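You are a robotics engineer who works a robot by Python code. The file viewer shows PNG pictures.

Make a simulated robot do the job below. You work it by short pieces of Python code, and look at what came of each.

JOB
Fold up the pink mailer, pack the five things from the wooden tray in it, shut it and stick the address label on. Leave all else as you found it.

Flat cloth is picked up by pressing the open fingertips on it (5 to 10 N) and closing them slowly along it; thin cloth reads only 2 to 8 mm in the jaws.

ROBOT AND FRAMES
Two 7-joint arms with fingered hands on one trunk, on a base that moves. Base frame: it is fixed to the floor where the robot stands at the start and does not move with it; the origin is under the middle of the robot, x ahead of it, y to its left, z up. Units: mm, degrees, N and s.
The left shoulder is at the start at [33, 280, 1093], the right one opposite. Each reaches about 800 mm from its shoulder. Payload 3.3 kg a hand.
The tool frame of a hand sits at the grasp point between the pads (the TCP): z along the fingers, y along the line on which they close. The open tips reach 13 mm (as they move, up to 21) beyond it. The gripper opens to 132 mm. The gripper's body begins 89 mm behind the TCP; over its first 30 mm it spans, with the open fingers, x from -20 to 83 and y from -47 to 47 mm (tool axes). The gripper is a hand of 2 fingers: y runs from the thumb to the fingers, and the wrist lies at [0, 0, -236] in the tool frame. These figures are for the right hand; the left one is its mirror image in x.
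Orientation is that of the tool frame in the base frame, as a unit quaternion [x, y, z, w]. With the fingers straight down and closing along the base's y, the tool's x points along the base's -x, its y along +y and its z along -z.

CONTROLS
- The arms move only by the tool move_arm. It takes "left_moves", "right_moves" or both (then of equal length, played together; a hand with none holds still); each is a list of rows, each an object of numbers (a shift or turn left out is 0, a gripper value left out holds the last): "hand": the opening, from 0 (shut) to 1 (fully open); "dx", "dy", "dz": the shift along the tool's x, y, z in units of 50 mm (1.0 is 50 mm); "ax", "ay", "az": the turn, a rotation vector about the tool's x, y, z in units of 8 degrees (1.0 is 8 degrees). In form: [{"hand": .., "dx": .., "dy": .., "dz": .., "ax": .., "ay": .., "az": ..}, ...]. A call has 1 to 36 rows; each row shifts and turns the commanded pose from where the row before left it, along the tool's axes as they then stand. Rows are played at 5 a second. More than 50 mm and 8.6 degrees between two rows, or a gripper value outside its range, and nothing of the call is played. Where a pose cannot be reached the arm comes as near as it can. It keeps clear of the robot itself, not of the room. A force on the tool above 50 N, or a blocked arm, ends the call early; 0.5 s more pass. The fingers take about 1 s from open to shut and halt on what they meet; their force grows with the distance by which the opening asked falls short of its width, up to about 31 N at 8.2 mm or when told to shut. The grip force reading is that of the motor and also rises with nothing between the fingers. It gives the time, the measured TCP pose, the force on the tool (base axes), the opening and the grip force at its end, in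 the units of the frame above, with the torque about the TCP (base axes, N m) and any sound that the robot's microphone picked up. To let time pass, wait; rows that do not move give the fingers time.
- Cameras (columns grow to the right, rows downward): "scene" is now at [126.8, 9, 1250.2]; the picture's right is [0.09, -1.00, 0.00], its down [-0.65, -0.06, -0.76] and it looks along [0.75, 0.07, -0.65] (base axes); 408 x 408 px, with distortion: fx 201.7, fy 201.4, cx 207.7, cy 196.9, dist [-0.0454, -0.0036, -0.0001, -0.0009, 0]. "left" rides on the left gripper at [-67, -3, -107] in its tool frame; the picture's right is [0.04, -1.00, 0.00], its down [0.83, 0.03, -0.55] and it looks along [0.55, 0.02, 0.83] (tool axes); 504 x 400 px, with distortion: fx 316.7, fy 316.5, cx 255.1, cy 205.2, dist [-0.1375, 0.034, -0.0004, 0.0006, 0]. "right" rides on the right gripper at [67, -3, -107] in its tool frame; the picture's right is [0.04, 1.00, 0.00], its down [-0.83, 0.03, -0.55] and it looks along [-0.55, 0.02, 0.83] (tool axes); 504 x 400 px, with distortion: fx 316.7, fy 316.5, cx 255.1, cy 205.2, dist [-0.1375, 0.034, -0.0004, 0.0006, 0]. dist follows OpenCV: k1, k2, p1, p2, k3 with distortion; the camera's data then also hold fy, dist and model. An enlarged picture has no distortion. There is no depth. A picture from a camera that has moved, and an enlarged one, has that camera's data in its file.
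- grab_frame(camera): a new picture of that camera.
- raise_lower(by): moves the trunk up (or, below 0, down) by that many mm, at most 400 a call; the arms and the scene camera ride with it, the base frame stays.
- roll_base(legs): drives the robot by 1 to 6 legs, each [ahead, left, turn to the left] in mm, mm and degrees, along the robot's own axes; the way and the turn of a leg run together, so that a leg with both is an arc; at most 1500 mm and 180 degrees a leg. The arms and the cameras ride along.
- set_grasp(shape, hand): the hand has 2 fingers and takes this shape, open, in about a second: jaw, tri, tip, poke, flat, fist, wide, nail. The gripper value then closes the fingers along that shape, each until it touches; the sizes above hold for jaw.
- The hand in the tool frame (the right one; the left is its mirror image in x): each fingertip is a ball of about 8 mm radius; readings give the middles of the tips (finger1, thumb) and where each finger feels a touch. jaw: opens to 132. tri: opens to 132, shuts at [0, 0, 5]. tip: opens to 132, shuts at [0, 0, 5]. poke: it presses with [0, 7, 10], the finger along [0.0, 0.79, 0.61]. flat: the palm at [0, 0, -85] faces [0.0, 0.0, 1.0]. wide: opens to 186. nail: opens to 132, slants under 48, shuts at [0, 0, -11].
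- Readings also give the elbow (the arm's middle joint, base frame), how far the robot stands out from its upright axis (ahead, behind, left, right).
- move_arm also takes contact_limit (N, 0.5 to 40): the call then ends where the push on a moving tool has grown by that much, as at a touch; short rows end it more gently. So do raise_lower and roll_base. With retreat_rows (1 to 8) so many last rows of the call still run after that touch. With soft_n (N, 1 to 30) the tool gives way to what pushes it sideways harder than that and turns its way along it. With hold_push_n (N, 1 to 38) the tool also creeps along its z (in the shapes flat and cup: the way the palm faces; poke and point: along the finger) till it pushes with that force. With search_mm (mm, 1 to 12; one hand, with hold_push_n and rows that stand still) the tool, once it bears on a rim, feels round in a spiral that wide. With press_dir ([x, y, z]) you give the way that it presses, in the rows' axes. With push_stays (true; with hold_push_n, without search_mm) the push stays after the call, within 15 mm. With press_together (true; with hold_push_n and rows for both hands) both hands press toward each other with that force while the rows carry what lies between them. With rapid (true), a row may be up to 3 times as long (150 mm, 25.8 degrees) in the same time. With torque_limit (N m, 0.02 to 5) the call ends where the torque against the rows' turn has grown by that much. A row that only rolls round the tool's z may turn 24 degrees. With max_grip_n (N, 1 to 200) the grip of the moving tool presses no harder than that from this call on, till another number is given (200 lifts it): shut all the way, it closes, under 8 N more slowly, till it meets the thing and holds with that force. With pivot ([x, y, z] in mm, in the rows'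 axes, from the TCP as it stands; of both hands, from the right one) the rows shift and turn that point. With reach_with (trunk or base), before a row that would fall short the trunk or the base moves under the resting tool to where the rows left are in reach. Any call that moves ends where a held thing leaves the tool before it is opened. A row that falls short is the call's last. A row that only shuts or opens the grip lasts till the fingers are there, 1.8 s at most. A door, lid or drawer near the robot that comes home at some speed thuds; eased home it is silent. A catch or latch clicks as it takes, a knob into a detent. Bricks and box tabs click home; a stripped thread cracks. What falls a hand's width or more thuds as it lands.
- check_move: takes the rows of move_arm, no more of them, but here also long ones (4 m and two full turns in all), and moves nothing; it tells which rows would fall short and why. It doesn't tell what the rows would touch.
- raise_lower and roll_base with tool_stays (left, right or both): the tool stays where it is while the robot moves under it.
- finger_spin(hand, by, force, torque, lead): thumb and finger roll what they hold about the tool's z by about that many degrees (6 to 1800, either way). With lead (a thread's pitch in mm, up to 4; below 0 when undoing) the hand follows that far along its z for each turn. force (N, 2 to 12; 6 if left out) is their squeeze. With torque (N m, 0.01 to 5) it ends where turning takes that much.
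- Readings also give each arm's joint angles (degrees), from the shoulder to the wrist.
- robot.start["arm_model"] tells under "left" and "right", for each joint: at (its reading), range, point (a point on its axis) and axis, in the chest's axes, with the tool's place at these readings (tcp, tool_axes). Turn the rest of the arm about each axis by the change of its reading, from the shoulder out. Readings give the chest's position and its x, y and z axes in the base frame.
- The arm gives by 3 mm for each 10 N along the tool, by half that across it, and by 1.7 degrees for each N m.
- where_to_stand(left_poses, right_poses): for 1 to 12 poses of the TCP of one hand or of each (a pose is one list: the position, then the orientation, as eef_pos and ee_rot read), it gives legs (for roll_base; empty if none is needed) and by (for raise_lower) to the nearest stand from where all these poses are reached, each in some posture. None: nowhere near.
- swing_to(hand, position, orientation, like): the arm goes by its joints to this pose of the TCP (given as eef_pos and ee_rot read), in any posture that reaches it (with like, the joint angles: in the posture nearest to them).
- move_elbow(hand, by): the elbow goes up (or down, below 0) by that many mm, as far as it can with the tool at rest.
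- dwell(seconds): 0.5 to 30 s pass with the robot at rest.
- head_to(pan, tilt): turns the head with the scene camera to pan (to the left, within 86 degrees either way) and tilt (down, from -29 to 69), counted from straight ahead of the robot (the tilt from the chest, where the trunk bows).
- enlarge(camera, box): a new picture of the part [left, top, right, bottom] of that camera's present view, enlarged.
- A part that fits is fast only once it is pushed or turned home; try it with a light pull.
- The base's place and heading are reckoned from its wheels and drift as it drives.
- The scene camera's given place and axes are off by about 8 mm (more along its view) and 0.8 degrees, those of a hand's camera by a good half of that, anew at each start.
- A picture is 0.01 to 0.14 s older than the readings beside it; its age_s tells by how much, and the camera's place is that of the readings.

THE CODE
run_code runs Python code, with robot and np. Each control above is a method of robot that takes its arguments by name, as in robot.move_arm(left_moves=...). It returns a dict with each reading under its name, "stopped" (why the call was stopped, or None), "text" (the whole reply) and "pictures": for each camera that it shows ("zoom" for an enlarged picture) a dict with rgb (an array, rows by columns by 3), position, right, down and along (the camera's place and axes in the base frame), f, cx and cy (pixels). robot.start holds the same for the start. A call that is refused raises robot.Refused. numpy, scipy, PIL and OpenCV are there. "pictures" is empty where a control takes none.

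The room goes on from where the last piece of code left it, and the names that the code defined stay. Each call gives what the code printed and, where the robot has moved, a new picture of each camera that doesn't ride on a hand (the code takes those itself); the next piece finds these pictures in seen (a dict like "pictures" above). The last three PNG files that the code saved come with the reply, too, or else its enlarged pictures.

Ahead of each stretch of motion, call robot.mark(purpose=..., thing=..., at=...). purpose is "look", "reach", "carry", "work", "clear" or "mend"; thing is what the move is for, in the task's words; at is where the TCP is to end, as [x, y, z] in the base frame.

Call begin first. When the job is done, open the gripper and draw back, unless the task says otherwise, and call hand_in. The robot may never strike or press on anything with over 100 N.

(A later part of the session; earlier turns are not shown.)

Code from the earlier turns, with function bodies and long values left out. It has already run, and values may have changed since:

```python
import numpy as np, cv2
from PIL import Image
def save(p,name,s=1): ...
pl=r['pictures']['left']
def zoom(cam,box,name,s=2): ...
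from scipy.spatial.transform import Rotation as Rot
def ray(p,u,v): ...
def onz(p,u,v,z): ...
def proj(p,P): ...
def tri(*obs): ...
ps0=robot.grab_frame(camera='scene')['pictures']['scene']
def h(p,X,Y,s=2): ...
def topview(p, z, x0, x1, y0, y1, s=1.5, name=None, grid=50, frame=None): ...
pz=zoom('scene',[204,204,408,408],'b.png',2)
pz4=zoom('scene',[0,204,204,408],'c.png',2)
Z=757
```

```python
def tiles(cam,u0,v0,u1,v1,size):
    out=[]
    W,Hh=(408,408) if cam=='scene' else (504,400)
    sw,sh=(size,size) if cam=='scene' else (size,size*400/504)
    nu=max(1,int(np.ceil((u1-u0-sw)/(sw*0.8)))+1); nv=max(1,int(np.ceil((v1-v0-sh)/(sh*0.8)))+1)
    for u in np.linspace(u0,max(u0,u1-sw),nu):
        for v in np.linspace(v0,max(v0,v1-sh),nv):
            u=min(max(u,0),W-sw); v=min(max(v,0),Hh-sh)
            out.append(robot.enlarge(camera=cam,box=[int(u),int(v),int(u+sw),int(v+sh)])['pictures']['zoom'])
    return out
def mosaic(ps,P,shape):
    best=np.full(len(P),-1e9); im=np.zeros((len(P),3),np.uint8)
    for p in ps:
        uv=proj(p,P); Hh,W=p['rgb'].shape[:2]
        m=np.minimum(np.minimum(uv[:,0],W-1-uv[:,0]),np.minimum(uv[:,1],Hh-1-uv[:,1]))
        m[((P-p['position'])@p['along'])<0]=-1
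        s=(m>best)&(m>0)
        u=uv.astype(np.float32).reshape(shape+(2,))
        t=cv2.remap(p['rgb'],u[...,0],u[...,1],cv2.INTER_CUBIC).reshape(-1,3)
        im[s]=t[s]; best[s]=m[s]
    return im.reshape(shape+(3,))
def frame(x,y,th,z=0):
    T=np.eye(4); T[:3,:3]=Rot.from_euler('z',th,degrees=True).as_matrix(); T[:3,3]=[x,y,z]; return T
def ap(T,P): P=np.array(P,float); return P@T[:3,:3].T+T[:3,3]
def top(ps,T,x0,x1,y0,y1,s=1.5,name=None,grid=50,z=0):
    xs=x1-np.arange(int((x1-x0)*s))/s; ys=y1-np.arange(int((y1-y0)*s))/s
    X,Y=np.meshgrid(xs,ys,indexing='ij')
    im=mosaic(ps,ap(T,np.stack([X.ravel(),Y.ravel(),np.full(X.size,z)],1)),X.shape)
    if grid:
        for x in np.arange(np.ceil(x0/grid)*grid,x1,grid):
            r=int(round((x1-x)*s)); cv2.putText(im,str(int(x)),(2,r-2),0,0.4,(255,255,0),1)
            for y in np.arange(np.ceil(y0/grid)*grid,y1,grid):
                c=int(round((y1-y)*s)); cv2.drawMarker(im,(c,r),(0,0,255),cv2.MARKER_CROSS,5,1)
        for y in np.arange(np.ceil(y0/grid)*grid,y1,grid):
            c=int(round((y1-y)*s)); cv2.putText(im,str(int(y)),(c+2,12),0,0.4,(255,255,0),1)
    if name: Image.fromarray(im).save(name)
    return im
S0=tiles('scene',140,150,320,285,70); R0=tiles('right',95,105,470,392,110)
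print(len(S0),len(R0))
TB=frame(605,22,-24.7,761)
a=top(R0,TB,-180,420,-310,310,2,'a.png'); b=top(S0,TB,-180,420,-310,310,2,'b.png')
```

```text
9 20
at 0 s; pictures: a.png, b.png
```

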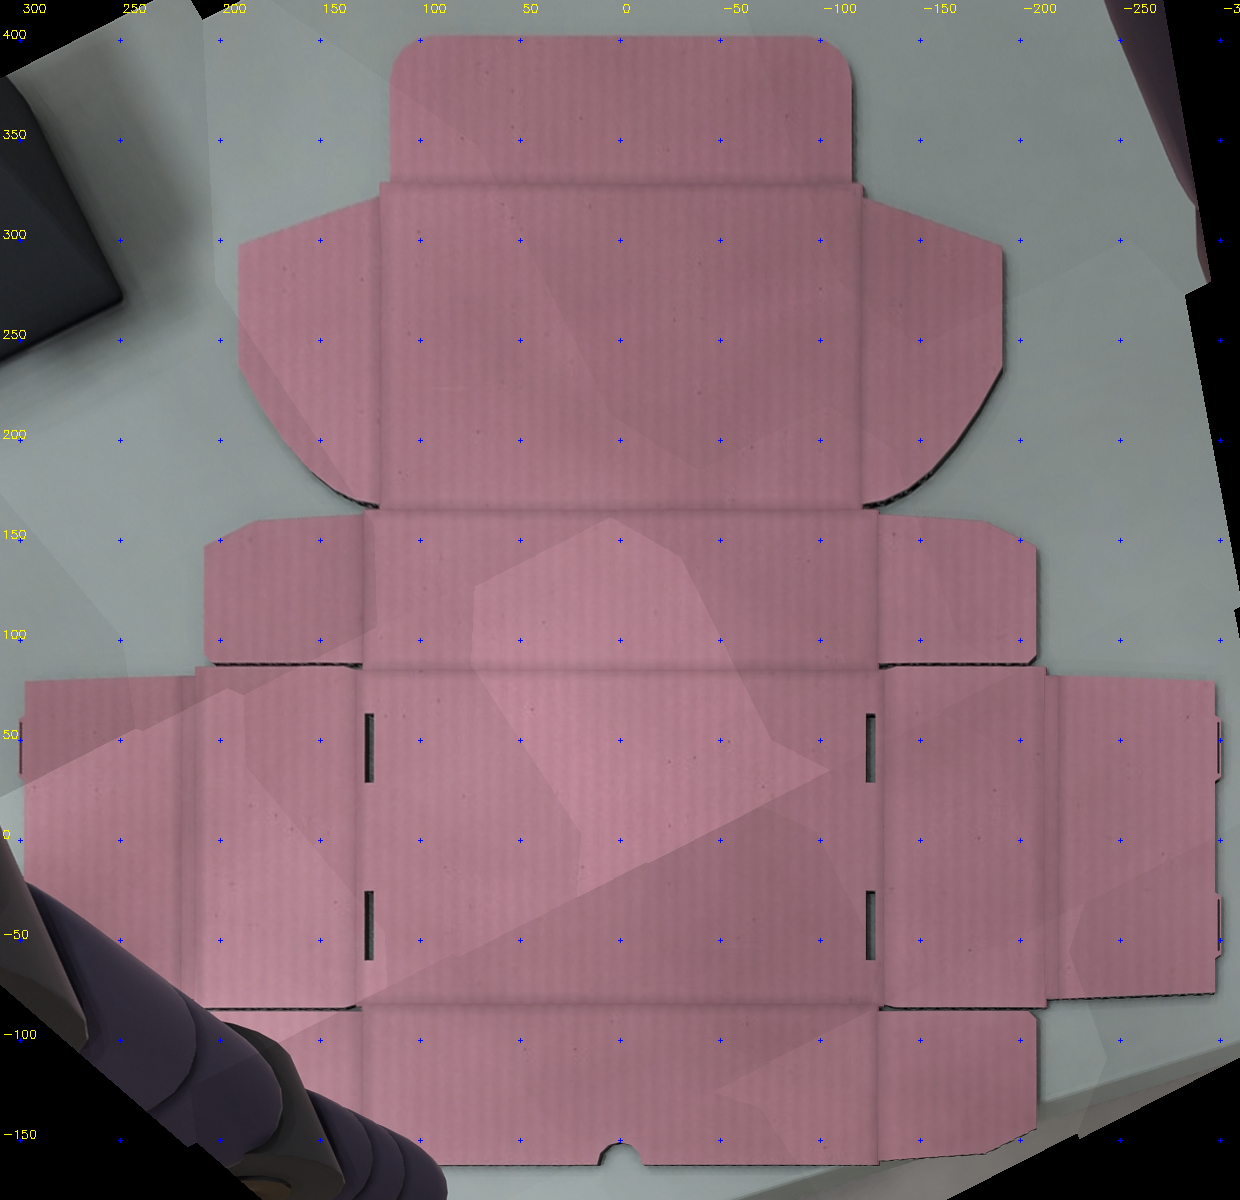

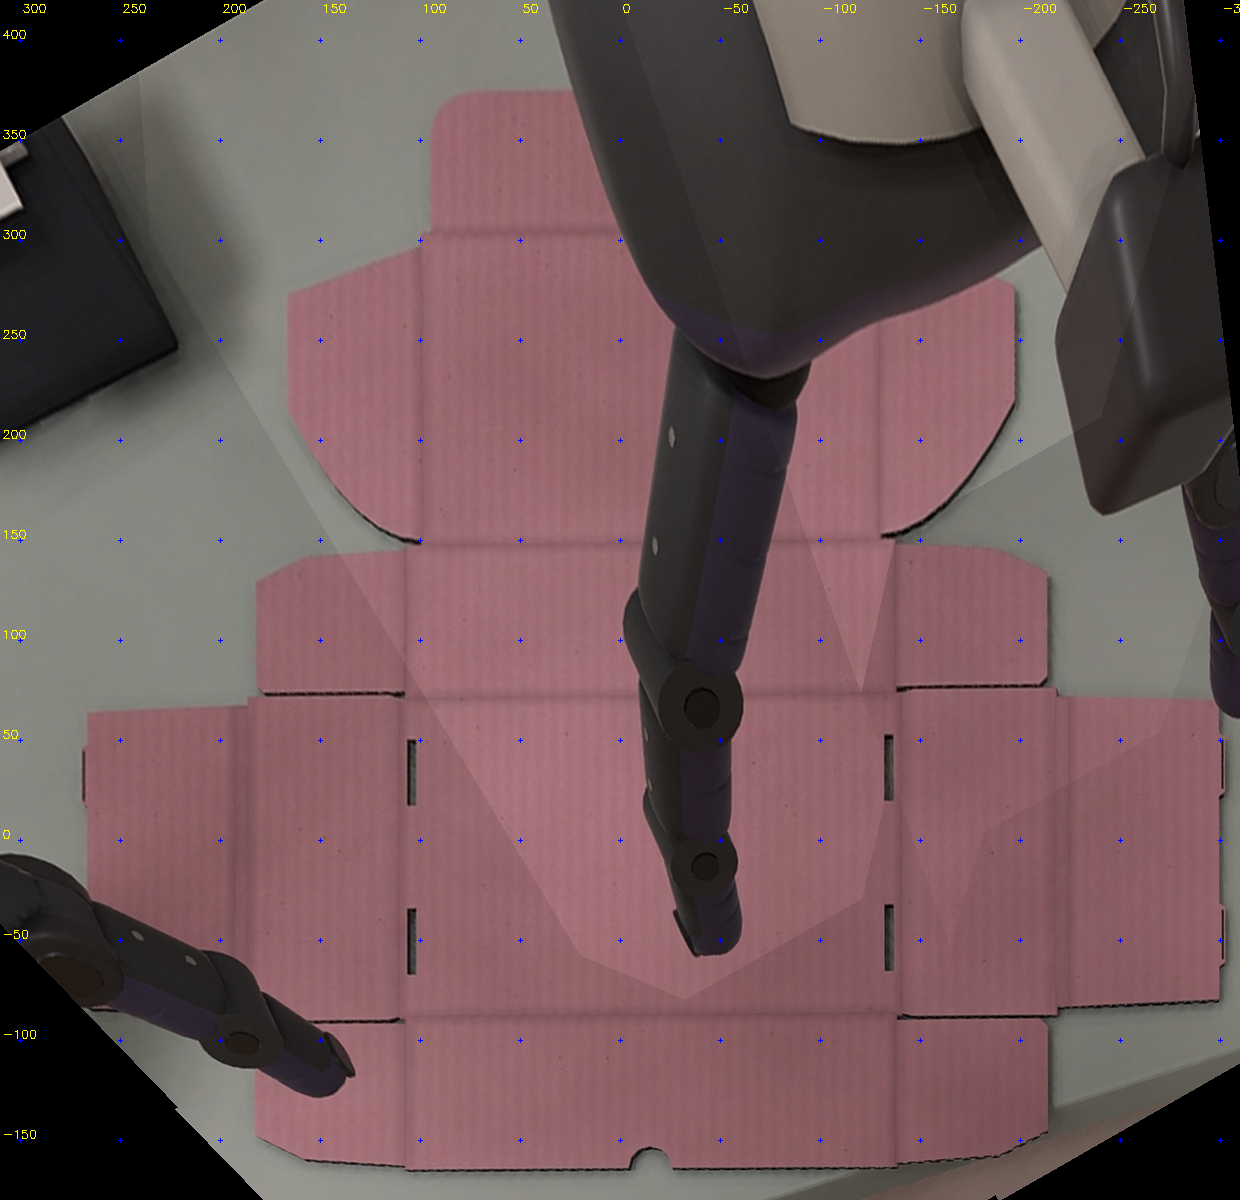

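```python
f1=zoom('scene',[205,170,273,238],'a.png',2)
f2=zoom('scene',[110,160,178,228],'b.png',2)
f3=zoom('scene',[215,100,355,240],'c.png',2)
for hand in ('left','right'):
    print(robot.start[hand+'_fingertips'])
```

```text
[[0.0, 73.4, 5.1], [-0.1, -75.4, 4.4]]
[[-0.3, 74.0, 4.8], [0.5, -73.5, 4.8]]
at 0 s; pictures: a.png, b.png, c.png
```

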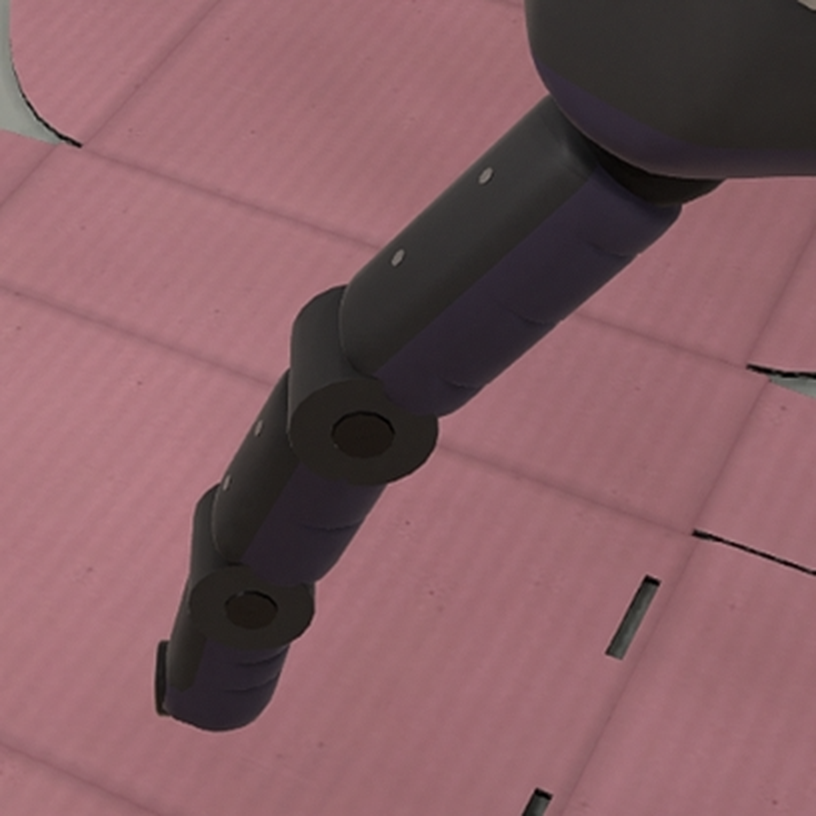

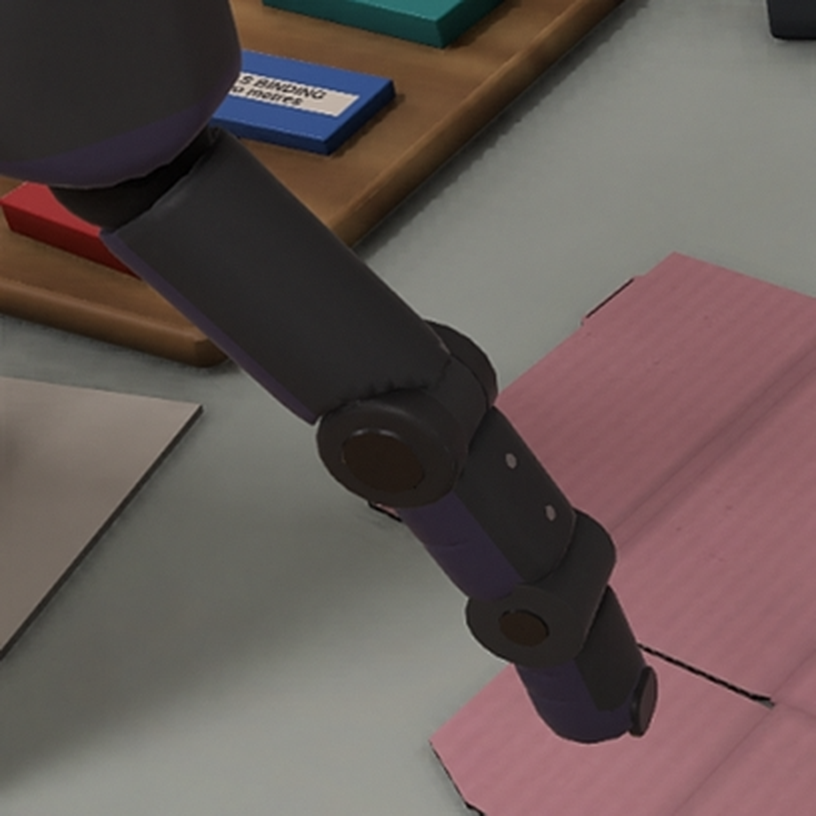

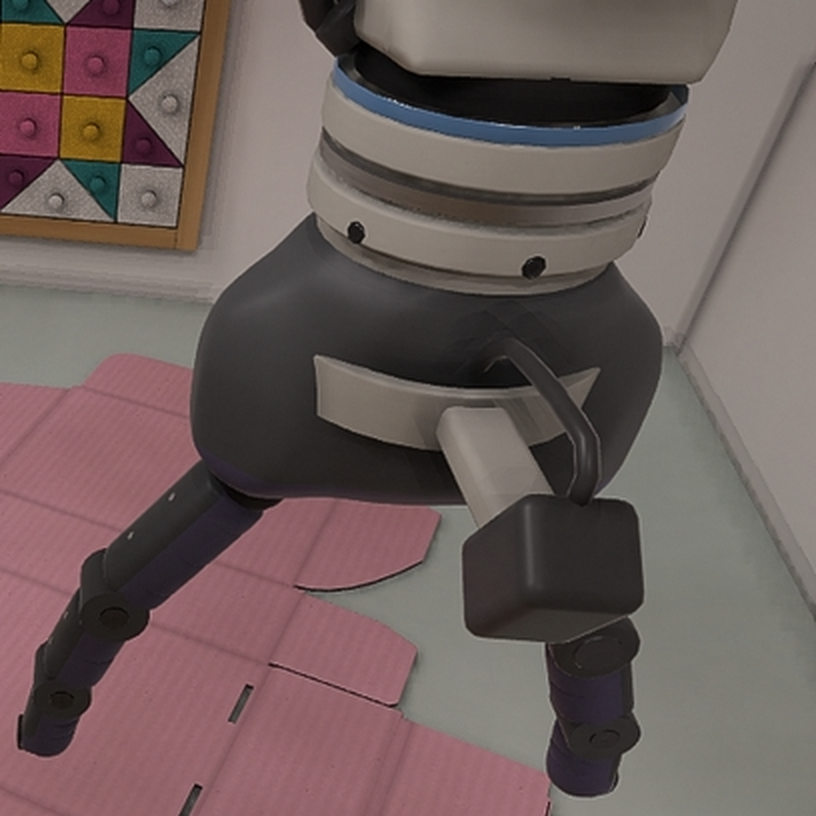

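```python
def TT(pos,q):
    T=np.eye(4); T[:3,:3]=Rot.from_quat(q).as_matrix(); T[:3,3]=pos; return T
st=robot.start
TR=TT(st['right_eef_pos'],st['right_ee_rot']); TL=TT(st['left_eef_pos'],st['left_ee_rot'])
SH=tiles('scene',200,20,345,245,70)
# plane: picture up = -z tool, left=+y tool
M=np.eye(4); M[:3,:3]=np.array([[0,0,-1],[0,1,0],[1,0,0]]).T
top(SH,TR@M,-30,260,-110,110,4,'a.png',grid=20)
RH=tiles('right',10,150,140,400,84)+tiles('right',400,160,504,400,84)
top(RH,TR@M,-30,100,-110,110,5,'b.png',grid=10);
```

```text
at 0 s; pictures: a.png, b.png
```

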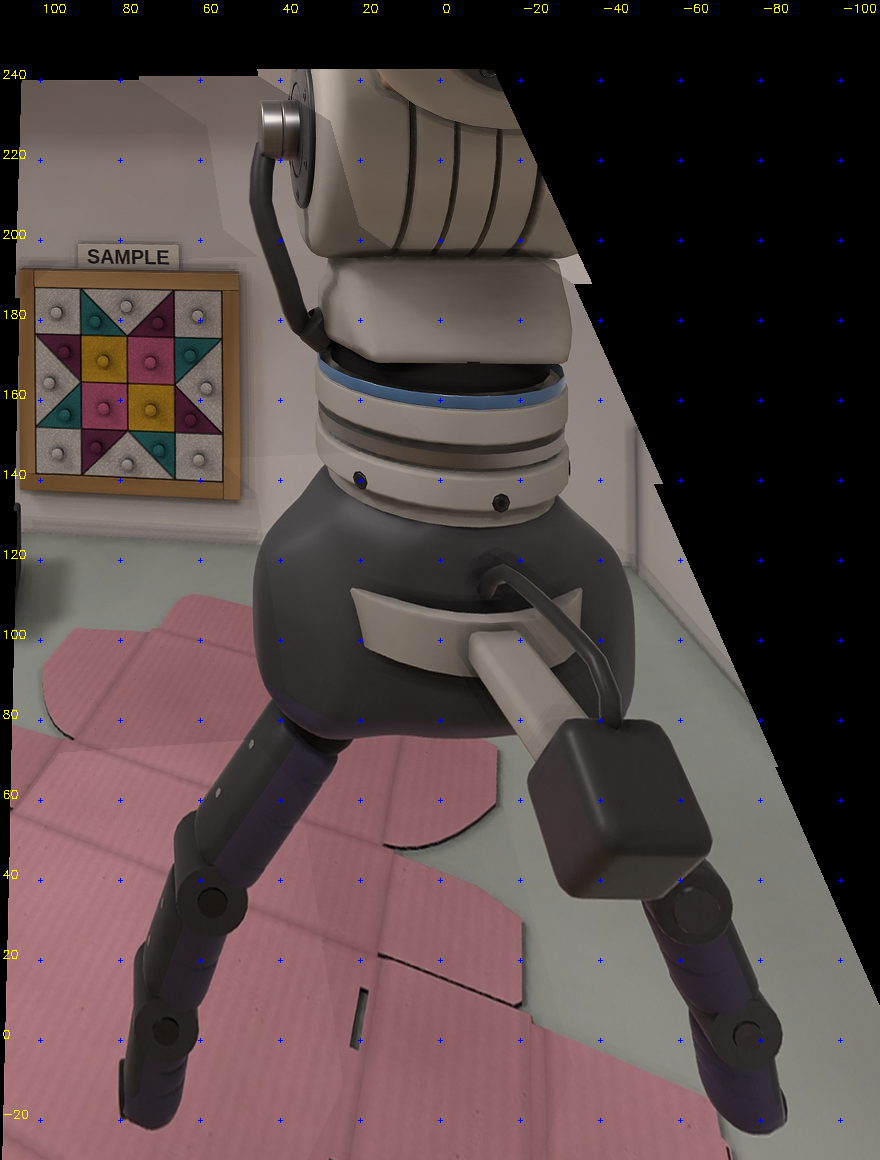

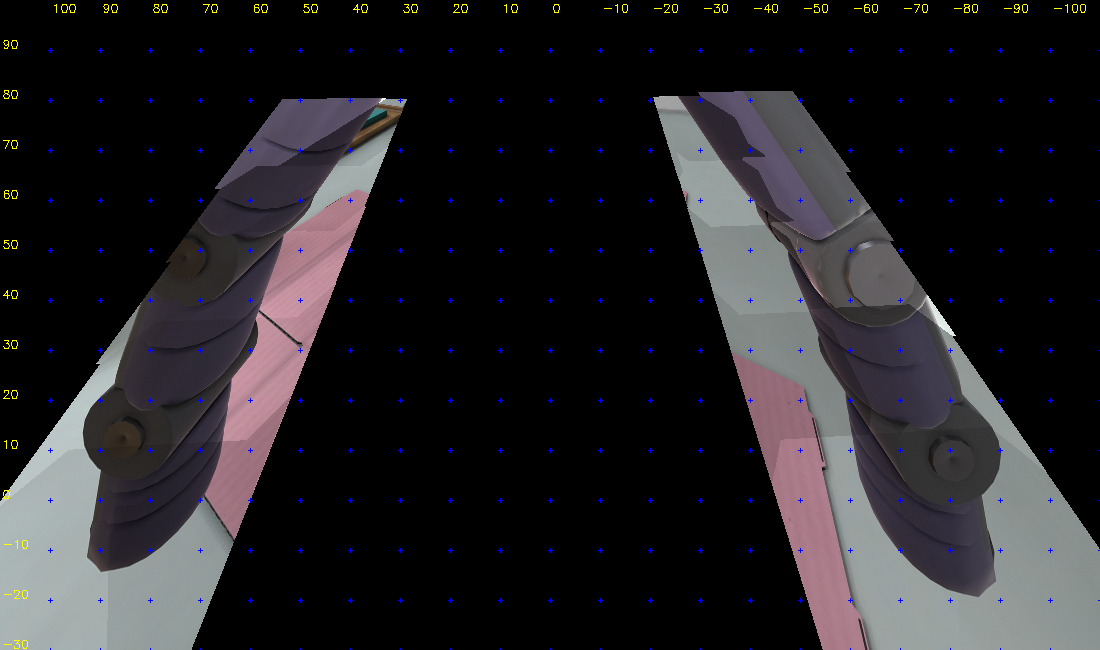

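```python
from scipy.optimize import least_squares
AM=robot.start['arm_model']
def rod(a,t):
    a=np.asarray(a,float); a=a/np.linalg.norm(a); K=np.array([[0,-a[2],a[1]],[a[2],0,-a[0]],[-a[1],a[0],0]])
    return np.eye(3)+np.sin(t)*K+(1-np.cos(t))*K@K
def fk(hand,q,pts=False):
    m=AM[hand]; R=np.eye(3); t=np.zeros(3); P=[];A=[]
    for i in range(7):
        p=np.array(m['point'][i]); P.append(R@p+t); A.append(R@np.array(m['axis'][i]))
        Ri=rod(m['axis'][i],np.radians(q[i]-m['at'][i])); t=R@(p-Ri@p)+t; R=R@Ri
    T=np.eye(4); T[:3,:3]=R@np.array(m['tool_axes']).T; T[:3,3]=R@np.array(m['tcp'])+t
    return (T,np.array(P),np.array(A)) if pts else T
def chestT(r):
    T=np.eye(4); T[:3,:3]=np.array(r['chest axes']).T; T[:3,3]=r['chest position']; return T
C0=chestT(st)
for hd in ('left','right'):
    T,P,A=fk(hd,st[hd+'_joint angles'],True); print(hd,(C0@T)[:3,3],ap(C0,P)[3],st[hd+'_eef_pos'],st[hd+'_elbow'])
def ik(hand,Tw,C,q0,wmid=0.002,it=60):
    Tt=np.linalg.inv(C)@Tw; rg=np.array(AM[hand]['range']); q=np.clip(np.array(q0,float),rg[:,0]+.5,rg[:,1]-.5)
    for k in range(it):
        T,P,A=fk(hand,q,True)
        e=np.r_[Tt[:3,3]-T[:3,3],200*Rot.from_matrix(Tt[:3,:3]@T[:3,:3].T).as_rotvec()]
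        if np.linalg.norm(e)<0.05: break
        J=np.vstack([np.cross(A,T[:3,3]-P).T,200*A.T]); act=np.ones(7,bool)
        for _ in range(3):
            Ja=J*act; dq=np.degrees(Ja.T@np.linalg.solve(Ja@Ja.T+np.eye(6)*(20+np.linalg.norm(e)*3),e))
            bad=((q<=rg[:,0]+.6)&(dq<0))|((q>=rg[:,1]-.6)&(dq>0))
            if not (bad&act).any(): break
            act&=~bad
        dq*=min(1,20/max(1e-9,np.abs(dq).max())); q=np.clip(q+dq,rg[:,0]+.5,rg[:,1]-.5)
    return q,np.linalg.norm(e)
print(fk('right',[0,0,0,0,0,0,0],True)[1])
print(fk('right',[0,0,0,0,0,0,0]))
for p in ([500,0,780],[650,-150,780],[800,-250,780],[950,0,780],[1050,0,780]):
    r=robot.where_to_stand(right_poses=[p+[0,1,0,0]]); print(p,r['text'])
```

```text
left [ 357.3  193.9 1002.7] [ 231.5  366.5 1289. ] [361.9, 193.4, 1002.2] [230.2, 365.1, 1288.7]
right [ 335.9  -69.2 1017.4] [ 240.2 -261.9 1298. ] [338.7, -69.1, 1016.6] [239.4, -260.4, 1297.2]
[[  15.9 -214.9    0.6]
 [  15.9 -280.9    0.5]
 [  16.2 -280.9  -86.9]
 [  45.3 -280.7 -290.6]
 [  17.7 -280.6 -488.8]
 [  18.1 -280.5 -559.6]
 [  18.3 -280.5 -614.5]]
[[  -0.     1.     0.    18.9]
 [   1.     0.     0.  -280.4]
 [   0.     0.    -1.  -795.9]
 [   0.     0.     0.     1. ]]
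[500, 0, 780] legs: [[75.0, 75.0, 0.0]]
by: 0.0
[650, -150, 780] legs: [[150.0, 0.0, 0.0], [0.0, 0.0, 15.0]]
by: 0.0
[800, -250, 780] legs: [[150.0, 0.0, 0.0], [0.0, 0.0, 60.0]]
by: 0.0
[950, 0, 780] legs: [[225.0, 300.0, 0.0], [0.0, 0.0, 60.0]]
by: -100.0
[1050, 0, 780] legs: None
by: None
at 0 s; pictures: scene
```

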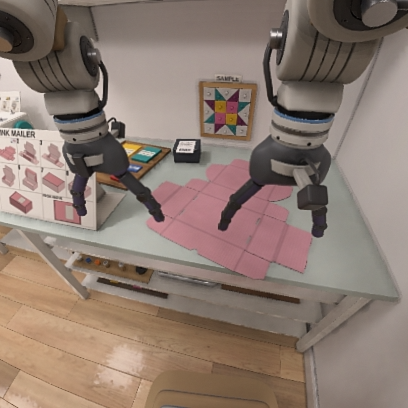

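```python
TTab=frame(408,0,-7,0); iTab=np.linalg.inv(TTab)
SC=tiles('scene',0,100,140,240,70)
cR=np.array([501.6,396.9,757]); 
for lean,nm in ((0,'a.png'),):
    M=np.eye(4); up=np.array([np.sin(np.radians(lean)),0,np.cos(np.radians(lean))]); M[:3,:3]=np.array([up,[0,1,0],np.cross(up,[0,1,0])]).T
    top(SC,frame(*cR[:2],-6.5,757)@M,-20,380,-40,460,2,nm)
print(ap(iTab,cR),ap(iTab,[705,372.6,757]),ap(iTab,[935.7,119.9,757]),ap(iTab,[928.4,238.4,757]))
# own column, from the left camera: middles of the front top edges lie on y=0
for n,(a,b) in {'base':((490,165),(800,165)),'seg1':((545,288),(825,280)),'seg2':((590,368),(860,358)),'seg3':((645,475),(905,465))}.items():
    best=min(((abs(onz(*h(pl,*a),z)[1]+onz(*h(pl,*b),z)[1]),z) for z in range(0,1000,5)))
    z=best[1]; print(n,onz(*h(pl,*a),z),onz(*h(pl,*b),z))
```

```text
[ 44.5 405.3 757. ] [249.4 406.  757. ] [509.2 183.3 757. ] [487.5 300.  757. ]
base [225.3 230.3 160. ] [ 216.  -230.7  160. ]
seg1 [142.2 164.6 430. ] [ 143.5 -165.5  430. ]
seg2 [129.7 130.5 595. ] [ 131.6 -132.3  595. ]
seg3 [118.6 103.6 740. ] [ 116.8 -105.8  740. ]
at 0 s; pictures: a.png
```

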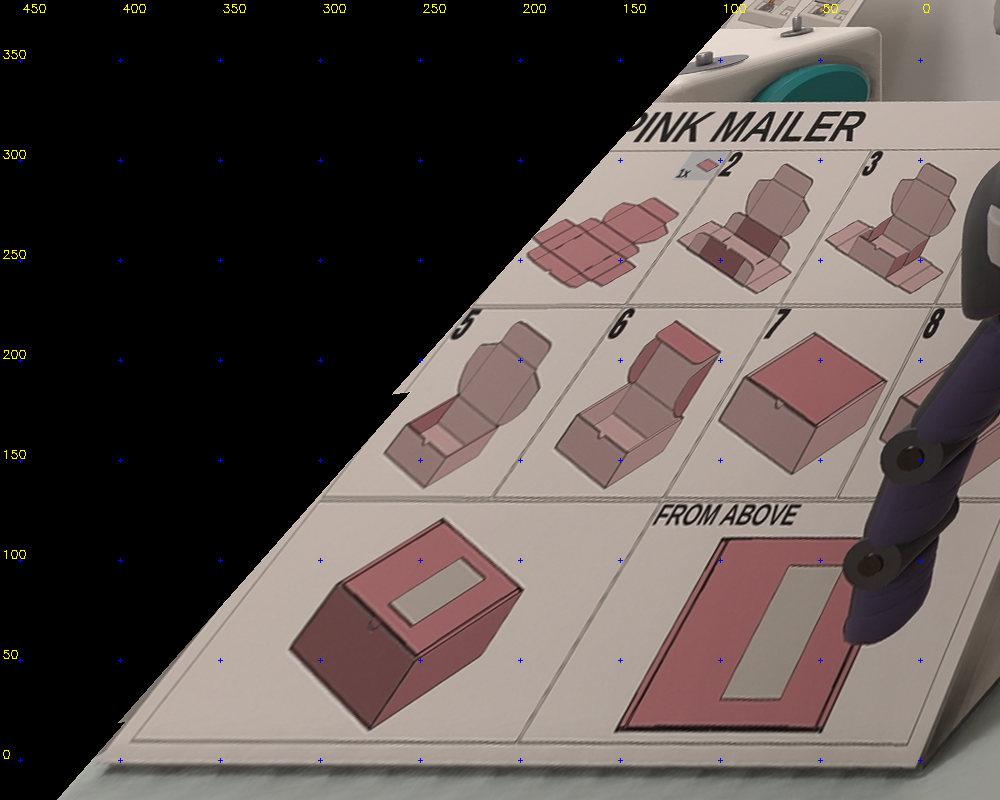

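```python
for lean,nm in ((20,'a.png'),(25,'b.png')):
    M=np.eye(4); up=np.array([np.sin(np.radians(lean)),0,np.cos(np.radians(lean))]); M[:3,:3]=np.array([up,[0,1,0],np.cross(up,[0,1,0])]).T
    top(SC,frame(*cR[:2],-6.5,757)@M,-20,380,-40,460,2,nm)
```

```text
at 0 s; pictures: a.png, b.png
```

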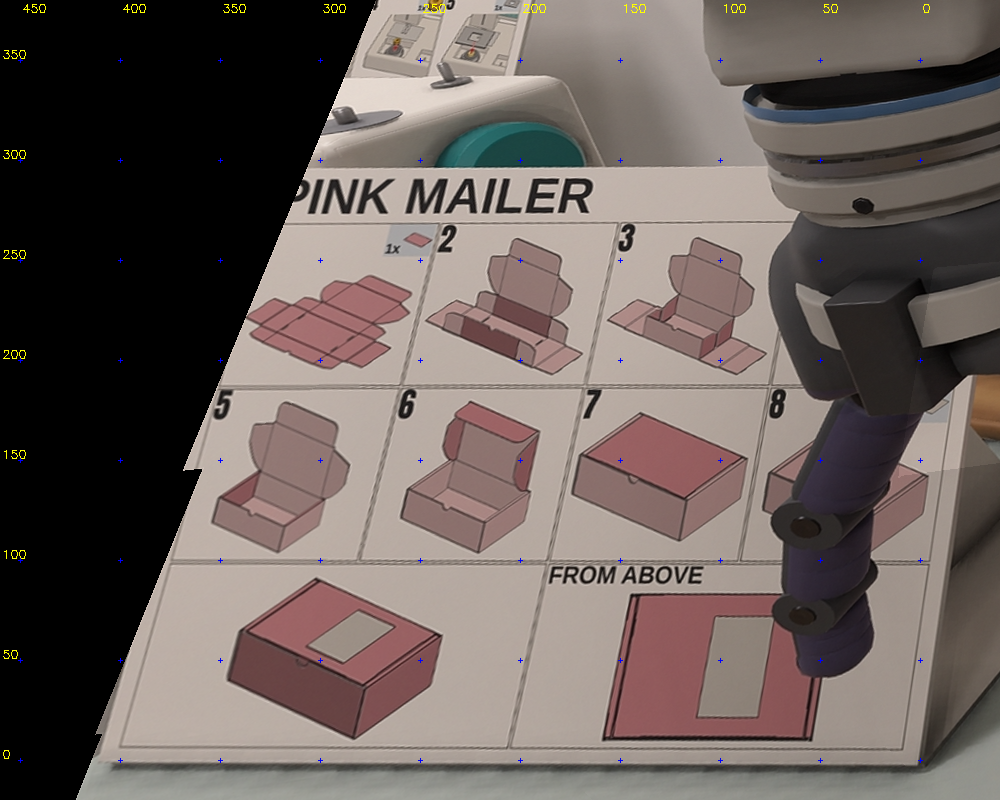

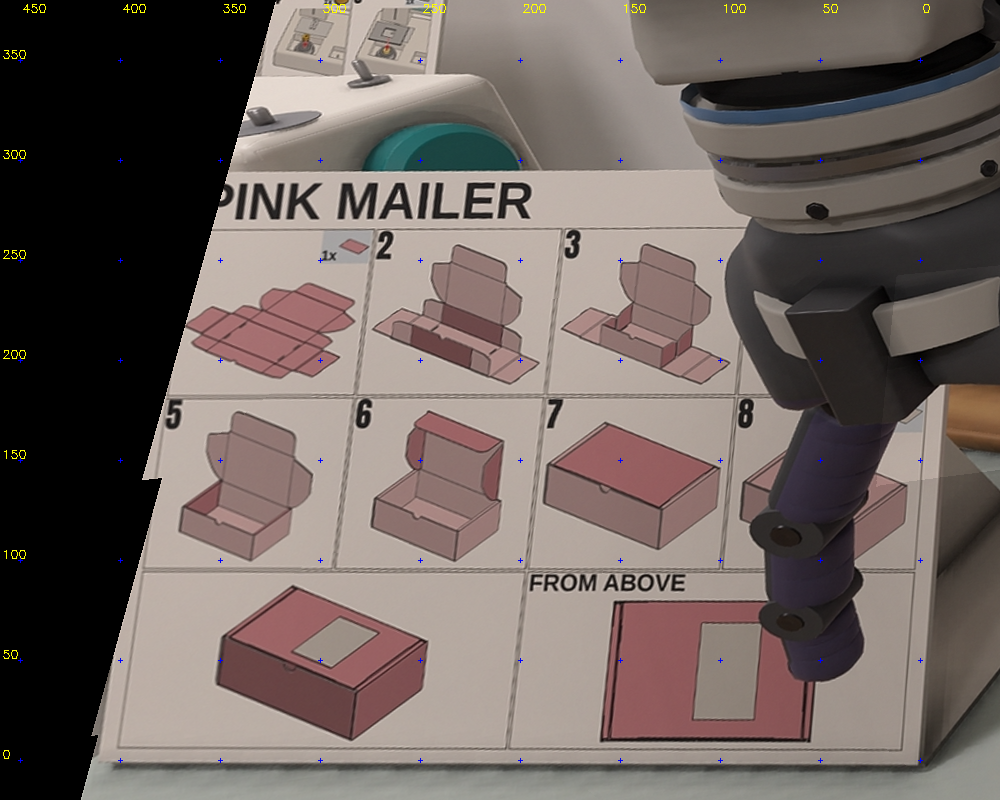

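```python
def leg_to(cur,x,y,th):
    x0,y0,t0=cur; d=np.array([x-x0,y-y0]); dt=th-t0
    a=np.radians(t0+dt/2); R=np.array([[np.cos(a),np.sin(a)],[-np.sin(a),np.cos(a)]])
    s=1 if abs(dt)<1e-6 else np.radians(dt/2)/np.sin(np.radians(dt/2))
    l=R@d*s; return [float(l[0]),float(l[1]),float(dt)]
tg=ap(TTab,[-350,90,0]); print(tg)
robot.mark(purpose='reach',thing='pink mailer',at=[590,75,790])
r=robot.roll_base(legs=[leg_to(st['robot x, y, heading'],tg[0],tg[1],-7)])
print(r['text'])
LAST=r
```

```text
[ 71.6 132.    0. ]
time: 1.7
left_eef_pos: [449.0, 282.1, 1001.0]
left_ee_rot: [0.064, 0.998, -0.001, -0.002]
left_contact_force: [0.0, 0.3, 0.6]
left_moment: [0.01, -0.01, 0.0]
left_width: 132.0
left_grasp_force: 0.1
left_shape: jaw
left_fingertips: [[0.0, 73.4, 5.1], [-0.1, -75.4, 4.4]]
left_joint angles: [140.1, 22.6, -106.2, 103.3, -83.7, 41.9, -103.1]
left_elbow: [341.4, 468.4, 1293.4]
right_eef_pos: [393.6, 24.6, 1016.2]
right_ee_rot: [0.065, 0.998, -0.001, -0.002]
right_contact_force: [1.3, 0.8, -0.1]
right_moment: [-0.02, 0.01, 0.01]
right_width: 131.7
right_grasp_force: 0.0
right_shape: jaw
right_fingertips: [[-0.3, 74.0, 4.8], [0.5, -73.5, 4.8]]
right_joint angles: [139.4, 1.7, -98.3, 89.7, -83.8, 45.7, 87.1]
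right_elbow: [268.1, -155.7, 1299.9]
trunk travel left (down, up): [-375.0, 386.0]
robot x, y, heading: [65.1, 135.4, -7.4]
stands out: [453.0, 302.0, 430.0, 334.0]
chest position: [81.5, 133.4, 1093.3]
chest axes: [[0.9894, -0.1285, -0.0673], [0.1287, 0.9917, -0.0012], [0.0669, -0.0075, 0.9977]]
head pan, tilt: [5.1, 40.7]
at 2 s; pictures: scene
```

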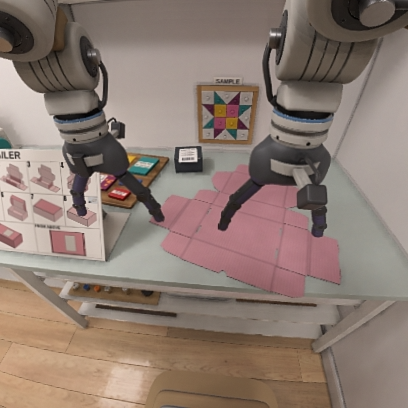

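```python
S1=tiles('scene',145,160,345,305,70); R1=tiles('right',0,100,470,400,110)
a=top(R1,TB,-180,420,-310,310,2,'a.png'); b=top(S1,TB,-180,420,-310,310,2,'b.png')
ps1=seen['scene']
pt=zoom('scene',[85,135,205,215],'c.png',2)
```

```text
at 2 s; pictures: a.png, b.png, c.png
```

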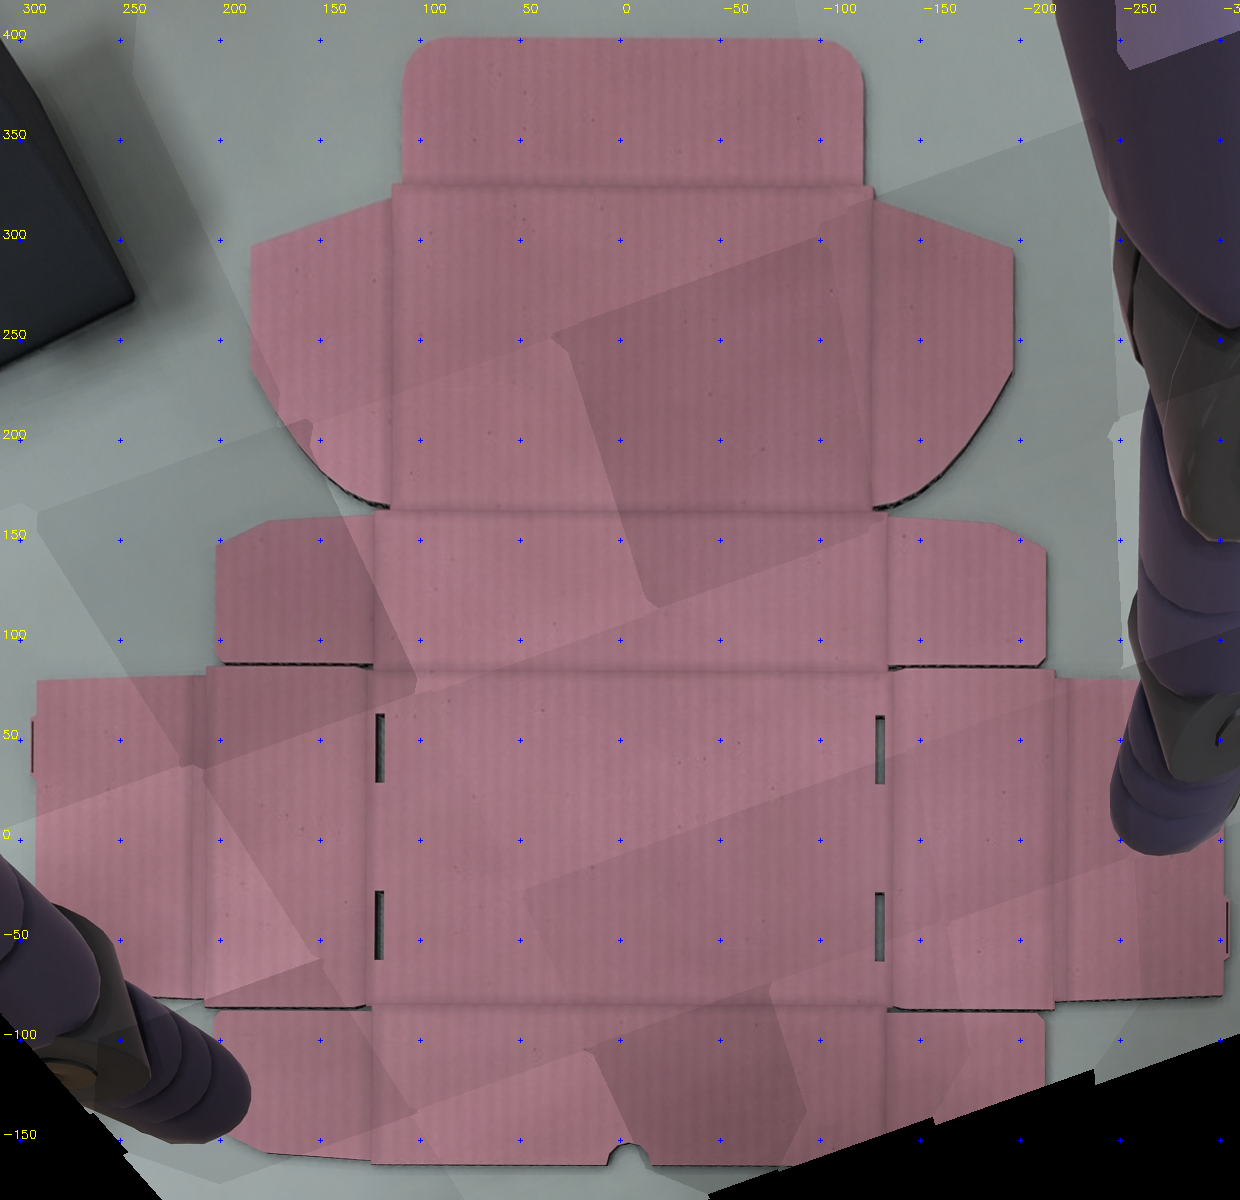

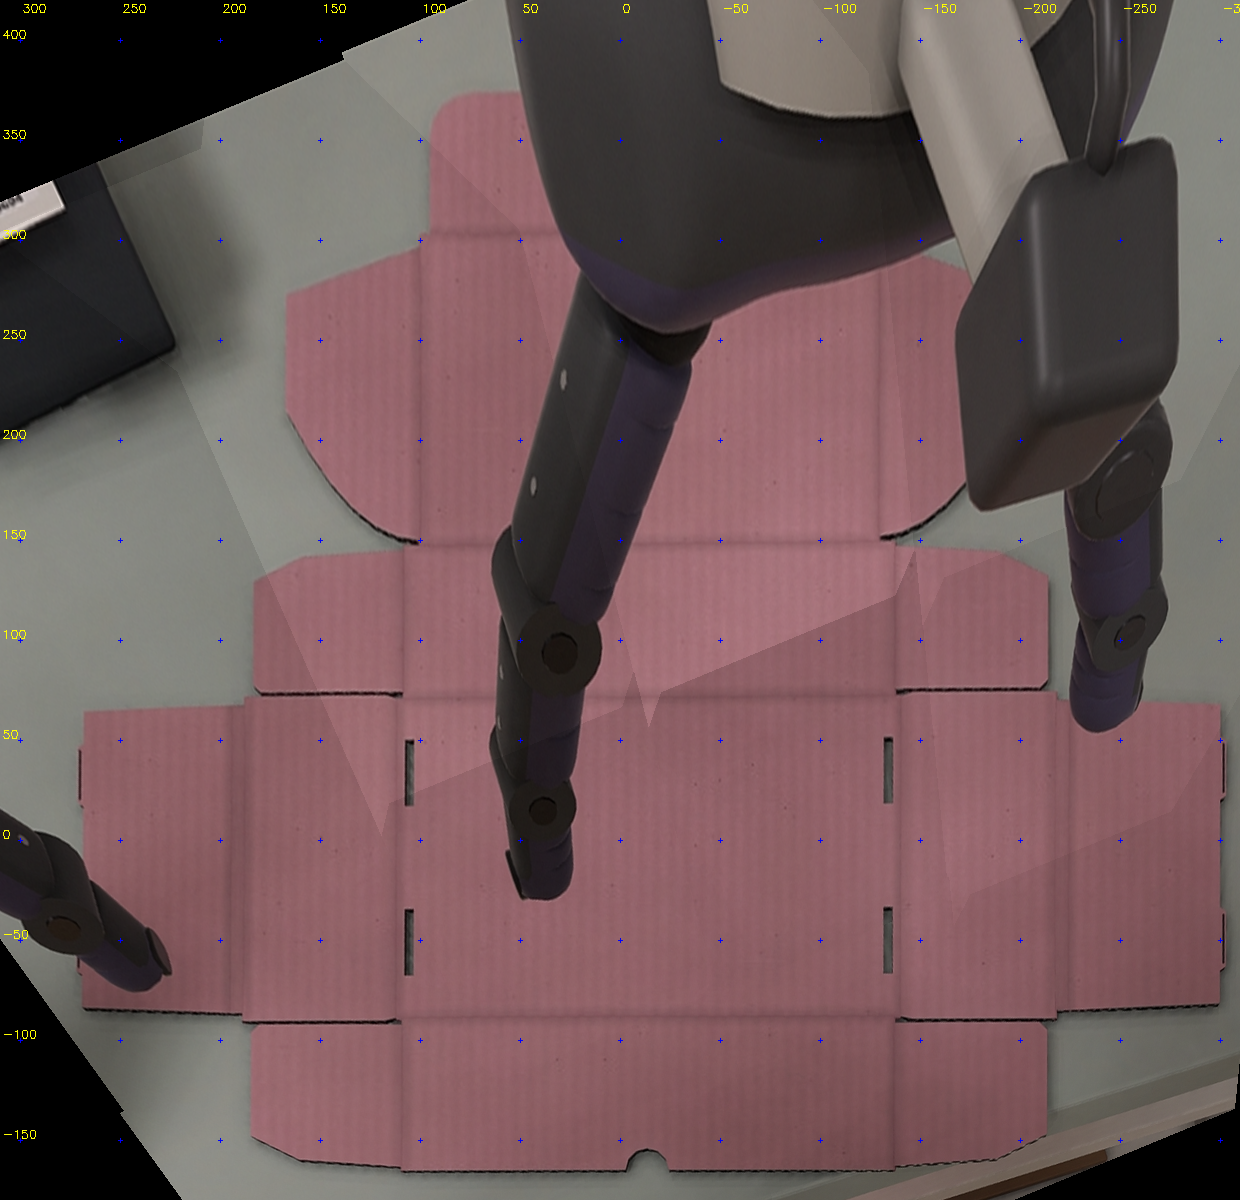

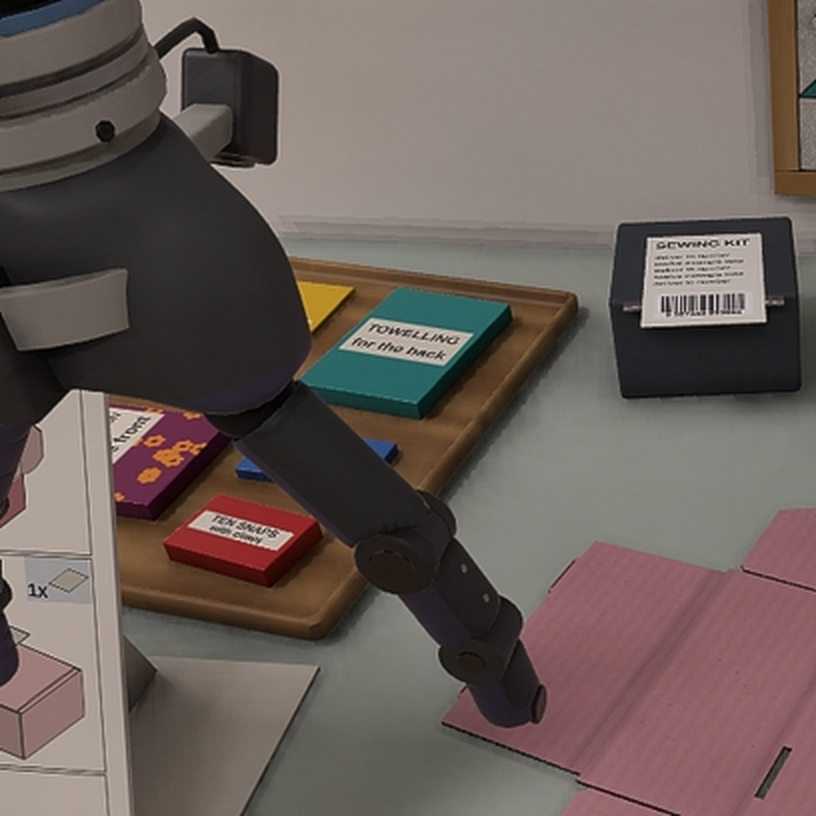

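```python
from scipy.interpolate import PchipInterpolator
from scipy.spatial.transform import Slerp
def unit(v): v=np.array(v,float); return v/np.linalg.norm(v)
def pose(hand,p,z,cam,F=None):
    """TCP at p, fingers along z, hand camera on the side cam; all in frame F"""
    z=unit(z); c=np.array(cam,float); c=unit(c-z*(c@z)); x=c if hand=='right' else -c
    T=np.eye(4); T[:3,:3]=np.array([x,np.cross(z,x),z]).T; T[:3,3]=p
    return T if F is None else F@T
def tipat(T,tip=(0,0,5)):
    T=T.copy(); T[:3,3]-=T[:3,:3]@np.array(tip,float); return T
def dirv(az,tilt):
    a,t=np.radians(az),np.radians(tilt); return np.array([np.sin(t)*np.cos(a),np.sin(t)*np.sin(a),-np.cos(t)])
def shift(T,d,F=None):
    T=T.copy(); T[:3,3]+=np.array(d,float) if F is None else F[:3,:3]@np.array(d,float); return T
def about(T,p,ax,deg,F=None):
    p=np.array(p,float); ax=np.array(ax,float)
    if F is not None: p=ap(F,p); ax=F[:3,:3]@ax
    R=rod(ax,np.radians(deg)); M=np.eye(4); M[:3,:3]=R; M[:3,3]=p-R@p; return M@T
def cur(hand,r=None):
    r=r or LAST; return TT(r[hand+'_eef_pos'],r[hand+'_ee_rot'])
def ang(A,B): return np.degrees(np.linalg.norm(Rot.from_matrix(A[:3,:3].T@B[:3,:3]).as_rotvec()))
def path(Ts,g=None,n=None,step=42,astep=7.6,ease=True):
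    """smooth path through poses Ts (first = start); g: openings at these poses. returns [(T,g)]"""
    w=[max(np.linalg.norm(b[:3,3]-a[:3,3])/step,ang(a,b)/astep,0.05,(abs(g[i+1]-g[i])/0.25 if g is not None else 0)) for i,(a,b) in enumerate(zip(Ts,Ts[1:]))]
    s=np.r_[0,np.cumsum(w)]
    P=PchipInterpolator(s,np.array([T[:3,3] for T in Ts])); S=Slerp(s,Rot.from_matrix([T[:3,:3] for T in Ts]))
    fixed=n is not None
    n=n or int(np.ceil(s[-1]))+(1 if ease and s[-1]>2 else 0)
    while True:
        v=np.ones(n)
        if ease and n>=4: v[0]=.55; v[-1]=.4; v[-2]=.8
        t=np.clip(np.cumsum(v)/v.sum()*s[-1],0,s[-1]); out=[]
        for x in t:
            T=np.eye(4); T[:3,:3]=S(x).as_matrix(); T[:3,3]=P(x); out.append((T,None if g is None else float(np.interp(x,s,g))))
        L=[Ts[0]]+[o[0] for o in out]
        ok=all(np.linalg.norm(b[:3,3]-a[:3,3])<49.5 and ang(a,b)<8.5 for a,b in zip(L,L[1:]))
        if ok or fixed: return out
        n+=1
def torows(T0,pts):
    rows=[]
    for T,g in pts:
        d=T0[:3,:3].T@(T[:3,3]-T0[:3,3])/50; a=np.degrees(Rot.from_matrix(T0[:3,:3].T@T[:3,:3]).as_rotvec())/8
        row=dict(dx=d[0],dy=d[1],dz=d[2],ax=a[0],ay=a[1],az=a[2]); row={k:round(float(v),5) for k,v in row.items()}
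        if g is not None: row['hand']=round(float(np.clip(g,0,1)),4)
        rows.append(row); T0=T
    return rows
def both(TsL,gL,TsR,gR,**k):
    n=max(len(path(TsL,gL,**k)),len(path(TsR,gR,**k))); return path(TsL,gL,n=n,**k),path(TsR,gR,n=n,**k)
def brief(r):
    print('t',r['time'],'stopped:',r['stopped'])
    for hd in ('left','right'):
        T=cur(hd,r); Tt=iTab@T
        print(' ',hd[0].upper(),'pos',T[:3,3],'uvz',Tt[:3,3],'F',np.array(r[hd+'_contact_force']),'w',r[hd+'_width'],'gf',r[hd+'_grasp_force'],'q',np.array(r[hd+'_joint angles']).round().astype(int),'elb',ap(iTab,r[hd+'_elbow']).round().astype(int))
    known=('time','left_','right_','trunk','robot x','stands','chest','head')
    ex=[l for l in r['text'].split('\n') if not l.startswith(known) or 'touch' in l or 'mean' in l]
    if ex: print('  ',' | '.join(ex))
CMD={'left':None,'right':None}
def start(hand): return CMD[hand] if CMD[hand] is not None else cur(hand)
def go(L=None,R=None,quiet=False,**kw):
    global LAST
    a={}
    if L: a['left_moves']=torows(start('left'),L)
    if R: a['right_moves']=torows(start('right'),R)
    r=robot.move_arm(**a,**kw); LAST=r
    for hd,p in (('left',L),('right',R)):
        if p:
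            err=np.linalg.inv(p[-1][0])@cur(hd)
            if not quiet: print('  ',hd,'off target',cur(hd)[:3,3]-p[-1][0][:3,3],round(ang(p[-1][0],cur(hd)),1))
            CMD[hd]=None if (r['stopped'] or 'hold_push_n' in kw or 'soft_n' in kw) else p[-1][0]
    if not quiet: brief(r)
    return r
def check(L=None,R=None):
    a={}
    if L: a['left_moves']=torows(start('left'),L)
    if R: a['right_moves']=torows(start('right'),R)
    print(robot.check_move(**a)['text'])
def iktrack(hand,Ts,q0=None,C=None,show=True):
    q=np.array(LAST[hand+'_joint angles']) if q0 is None else q0; C=chestT(LAST) if C is None else C
    for T in Ts:
        T=T[0] if isinstance(T,tuple) else T
        q,e=ik(hand,T,C,q)
        if show: print('   ',q.round().astype(int),round(e,1),'elb',ap(iTab@C,fk(hand,q,True)[1][3]).round().astype(int))
    return q
ZT=768
B0=frame(594,16,-24.7,ZT)
BB=TTab@frame(92,60,-90,ZT)
def Lhold(B,dz=0): return tipat(pose('left',[0,30,9.5+dz],dirv(0,30),[-1,0,0],B))
def Rpress(B,dz=0,az=8): 
    p=ap(B,[125,-60,9.5+dz]); d=dirv(az,30); return tipat(pose('right',p,d,-dirv(az,90)))
pl_,pr_=both([cur('left'),shift(Lhold(B0,110),[-25,25,0]),Lhold(B0,18)],[1,1,1],[cur('right'),shift(Rpress(B0,100),[-60,0,0]),Rpress(B0,18)],[1,.3,0])
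print(len(pl_)); check(pl_,pr_)
qL=iktrack('left',pl_[1::3]+[pl_[-1]]); qR=iktrack('right',pr_[1::3]+[pr_[-1]])
def Bint(A,B,s):
    a=np.degrees(np.arctan2(A[1,0],A[0,0])); b=np.degrees(np.arctan2(B[1,0],B[0,0])); p=A[:3,3]*(1-s)+B[:3,3]*s
    return frame(p[0],p[1],a+(b-a)*s,p[2])
print('drag'); qL=iktrack('left',[Lhold(Bint(B0,BB,s)) for s in (.25,.5,.75,1)],qL); qR=iktrack('right',[Rpress(Bint(B0,BB,s)) for s in (.25,.5,.75,1)],qR)
```

```text
25
every row is in reach
left fingertips at the last pose, as now bent (base frame): [[573.0, -25.0, 796.0], [635.0, 110.0, 797.0]]
right fingertips at the last pose, as now bent (base frame): [[670.0, -19.0, 798.0], [691.0, -165.0, 798.0]]
    [ 138   23 -105  100  -83   41  -93] 0.0 elb [-116  457 1281]
    [ 133   24 -101   99  -80   38  -69] 0.0 elb [-104  462 1266]
    [128  24 -96  99 -77  31 -43] 0.0 elb [ -92  465 1248]
    [124  23 -93 100 -74  22 -18] 0.0 elb [ -80  460 1231]
    [119  20 -92  99 -73  12   6] 0.0 elb [ -66  442 1215]
    [115  13 -92  95 -72   1  29] 0.0 elb [ -52  410 1198]
    [111   4 -94  85 -73  -7  50] 0.0 elb [ -43  363 1179]
    [104  -6 -99  69 -68 -12  57] 0.0 elb [ -40  312 1139]
    [  97  -10 -104   59  -61  -13   52] 0.0 elb [ -41  291 1102]
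    [ 138    3 -102   88  -82   42   82] 0.0 elb [-114 -177 1294]
    [ 136    7 -106   88  -78   35   77] 0.0 elb [-104 -199 1284]
    [ 133   11 -110   88  -73   27   71] 0.0 elb [ -94 -217 1269]
    [ 129   13 -114   88  -68   19   66] 0.0 elb [ -84 -232 1251]
    [ 124   15 -117   86  -61   11   61] 0.0 elb [ -73 -243 1229]
    [ 119   16 -119   84  -54    4   56] 0.0 elb [ -62 -247 1204]
    [ 113   13 -122   74  -48    3   51] 0.0 elb [ -49 -233 1176]
    [ 106    8 -125   61  -43    6   46] 0.0 elb [ -38 -207 1139]
    [ 103    5 -126   54  -42    8   44] 0.0 elb [ -35 -194 1122]
drag
    [  96   -2 -107   69  -51   -9   36] 0.0 elb [ -32  334 1097]
    [  97    3 -109   72  -44    0   19] 0.0 elb [ -30  358 1101]
    [  98    4 -113   69  -40   13    2] 0.0 elb [ -30  363 1105]
    [  99    1 -117   64  -37   27  -14] 0.0 elb [ -31  351 1108]
    [ 105   17 -124   80  -42   -7   50] 0.0 elb [ -44 -253 1133]
    [ 108   24 -123  100  -45  -18   58] 0.0 elb [ -56 -288 1146]
    [ 110   26 -123  117  -51  -27   70] 0.0 elb [ -61 -297 1153]
    [ 111   19 -123  131  -60  -35   91] 0.0 elb [ -52 -263 1161]
at 2 s; pictures: scene
```

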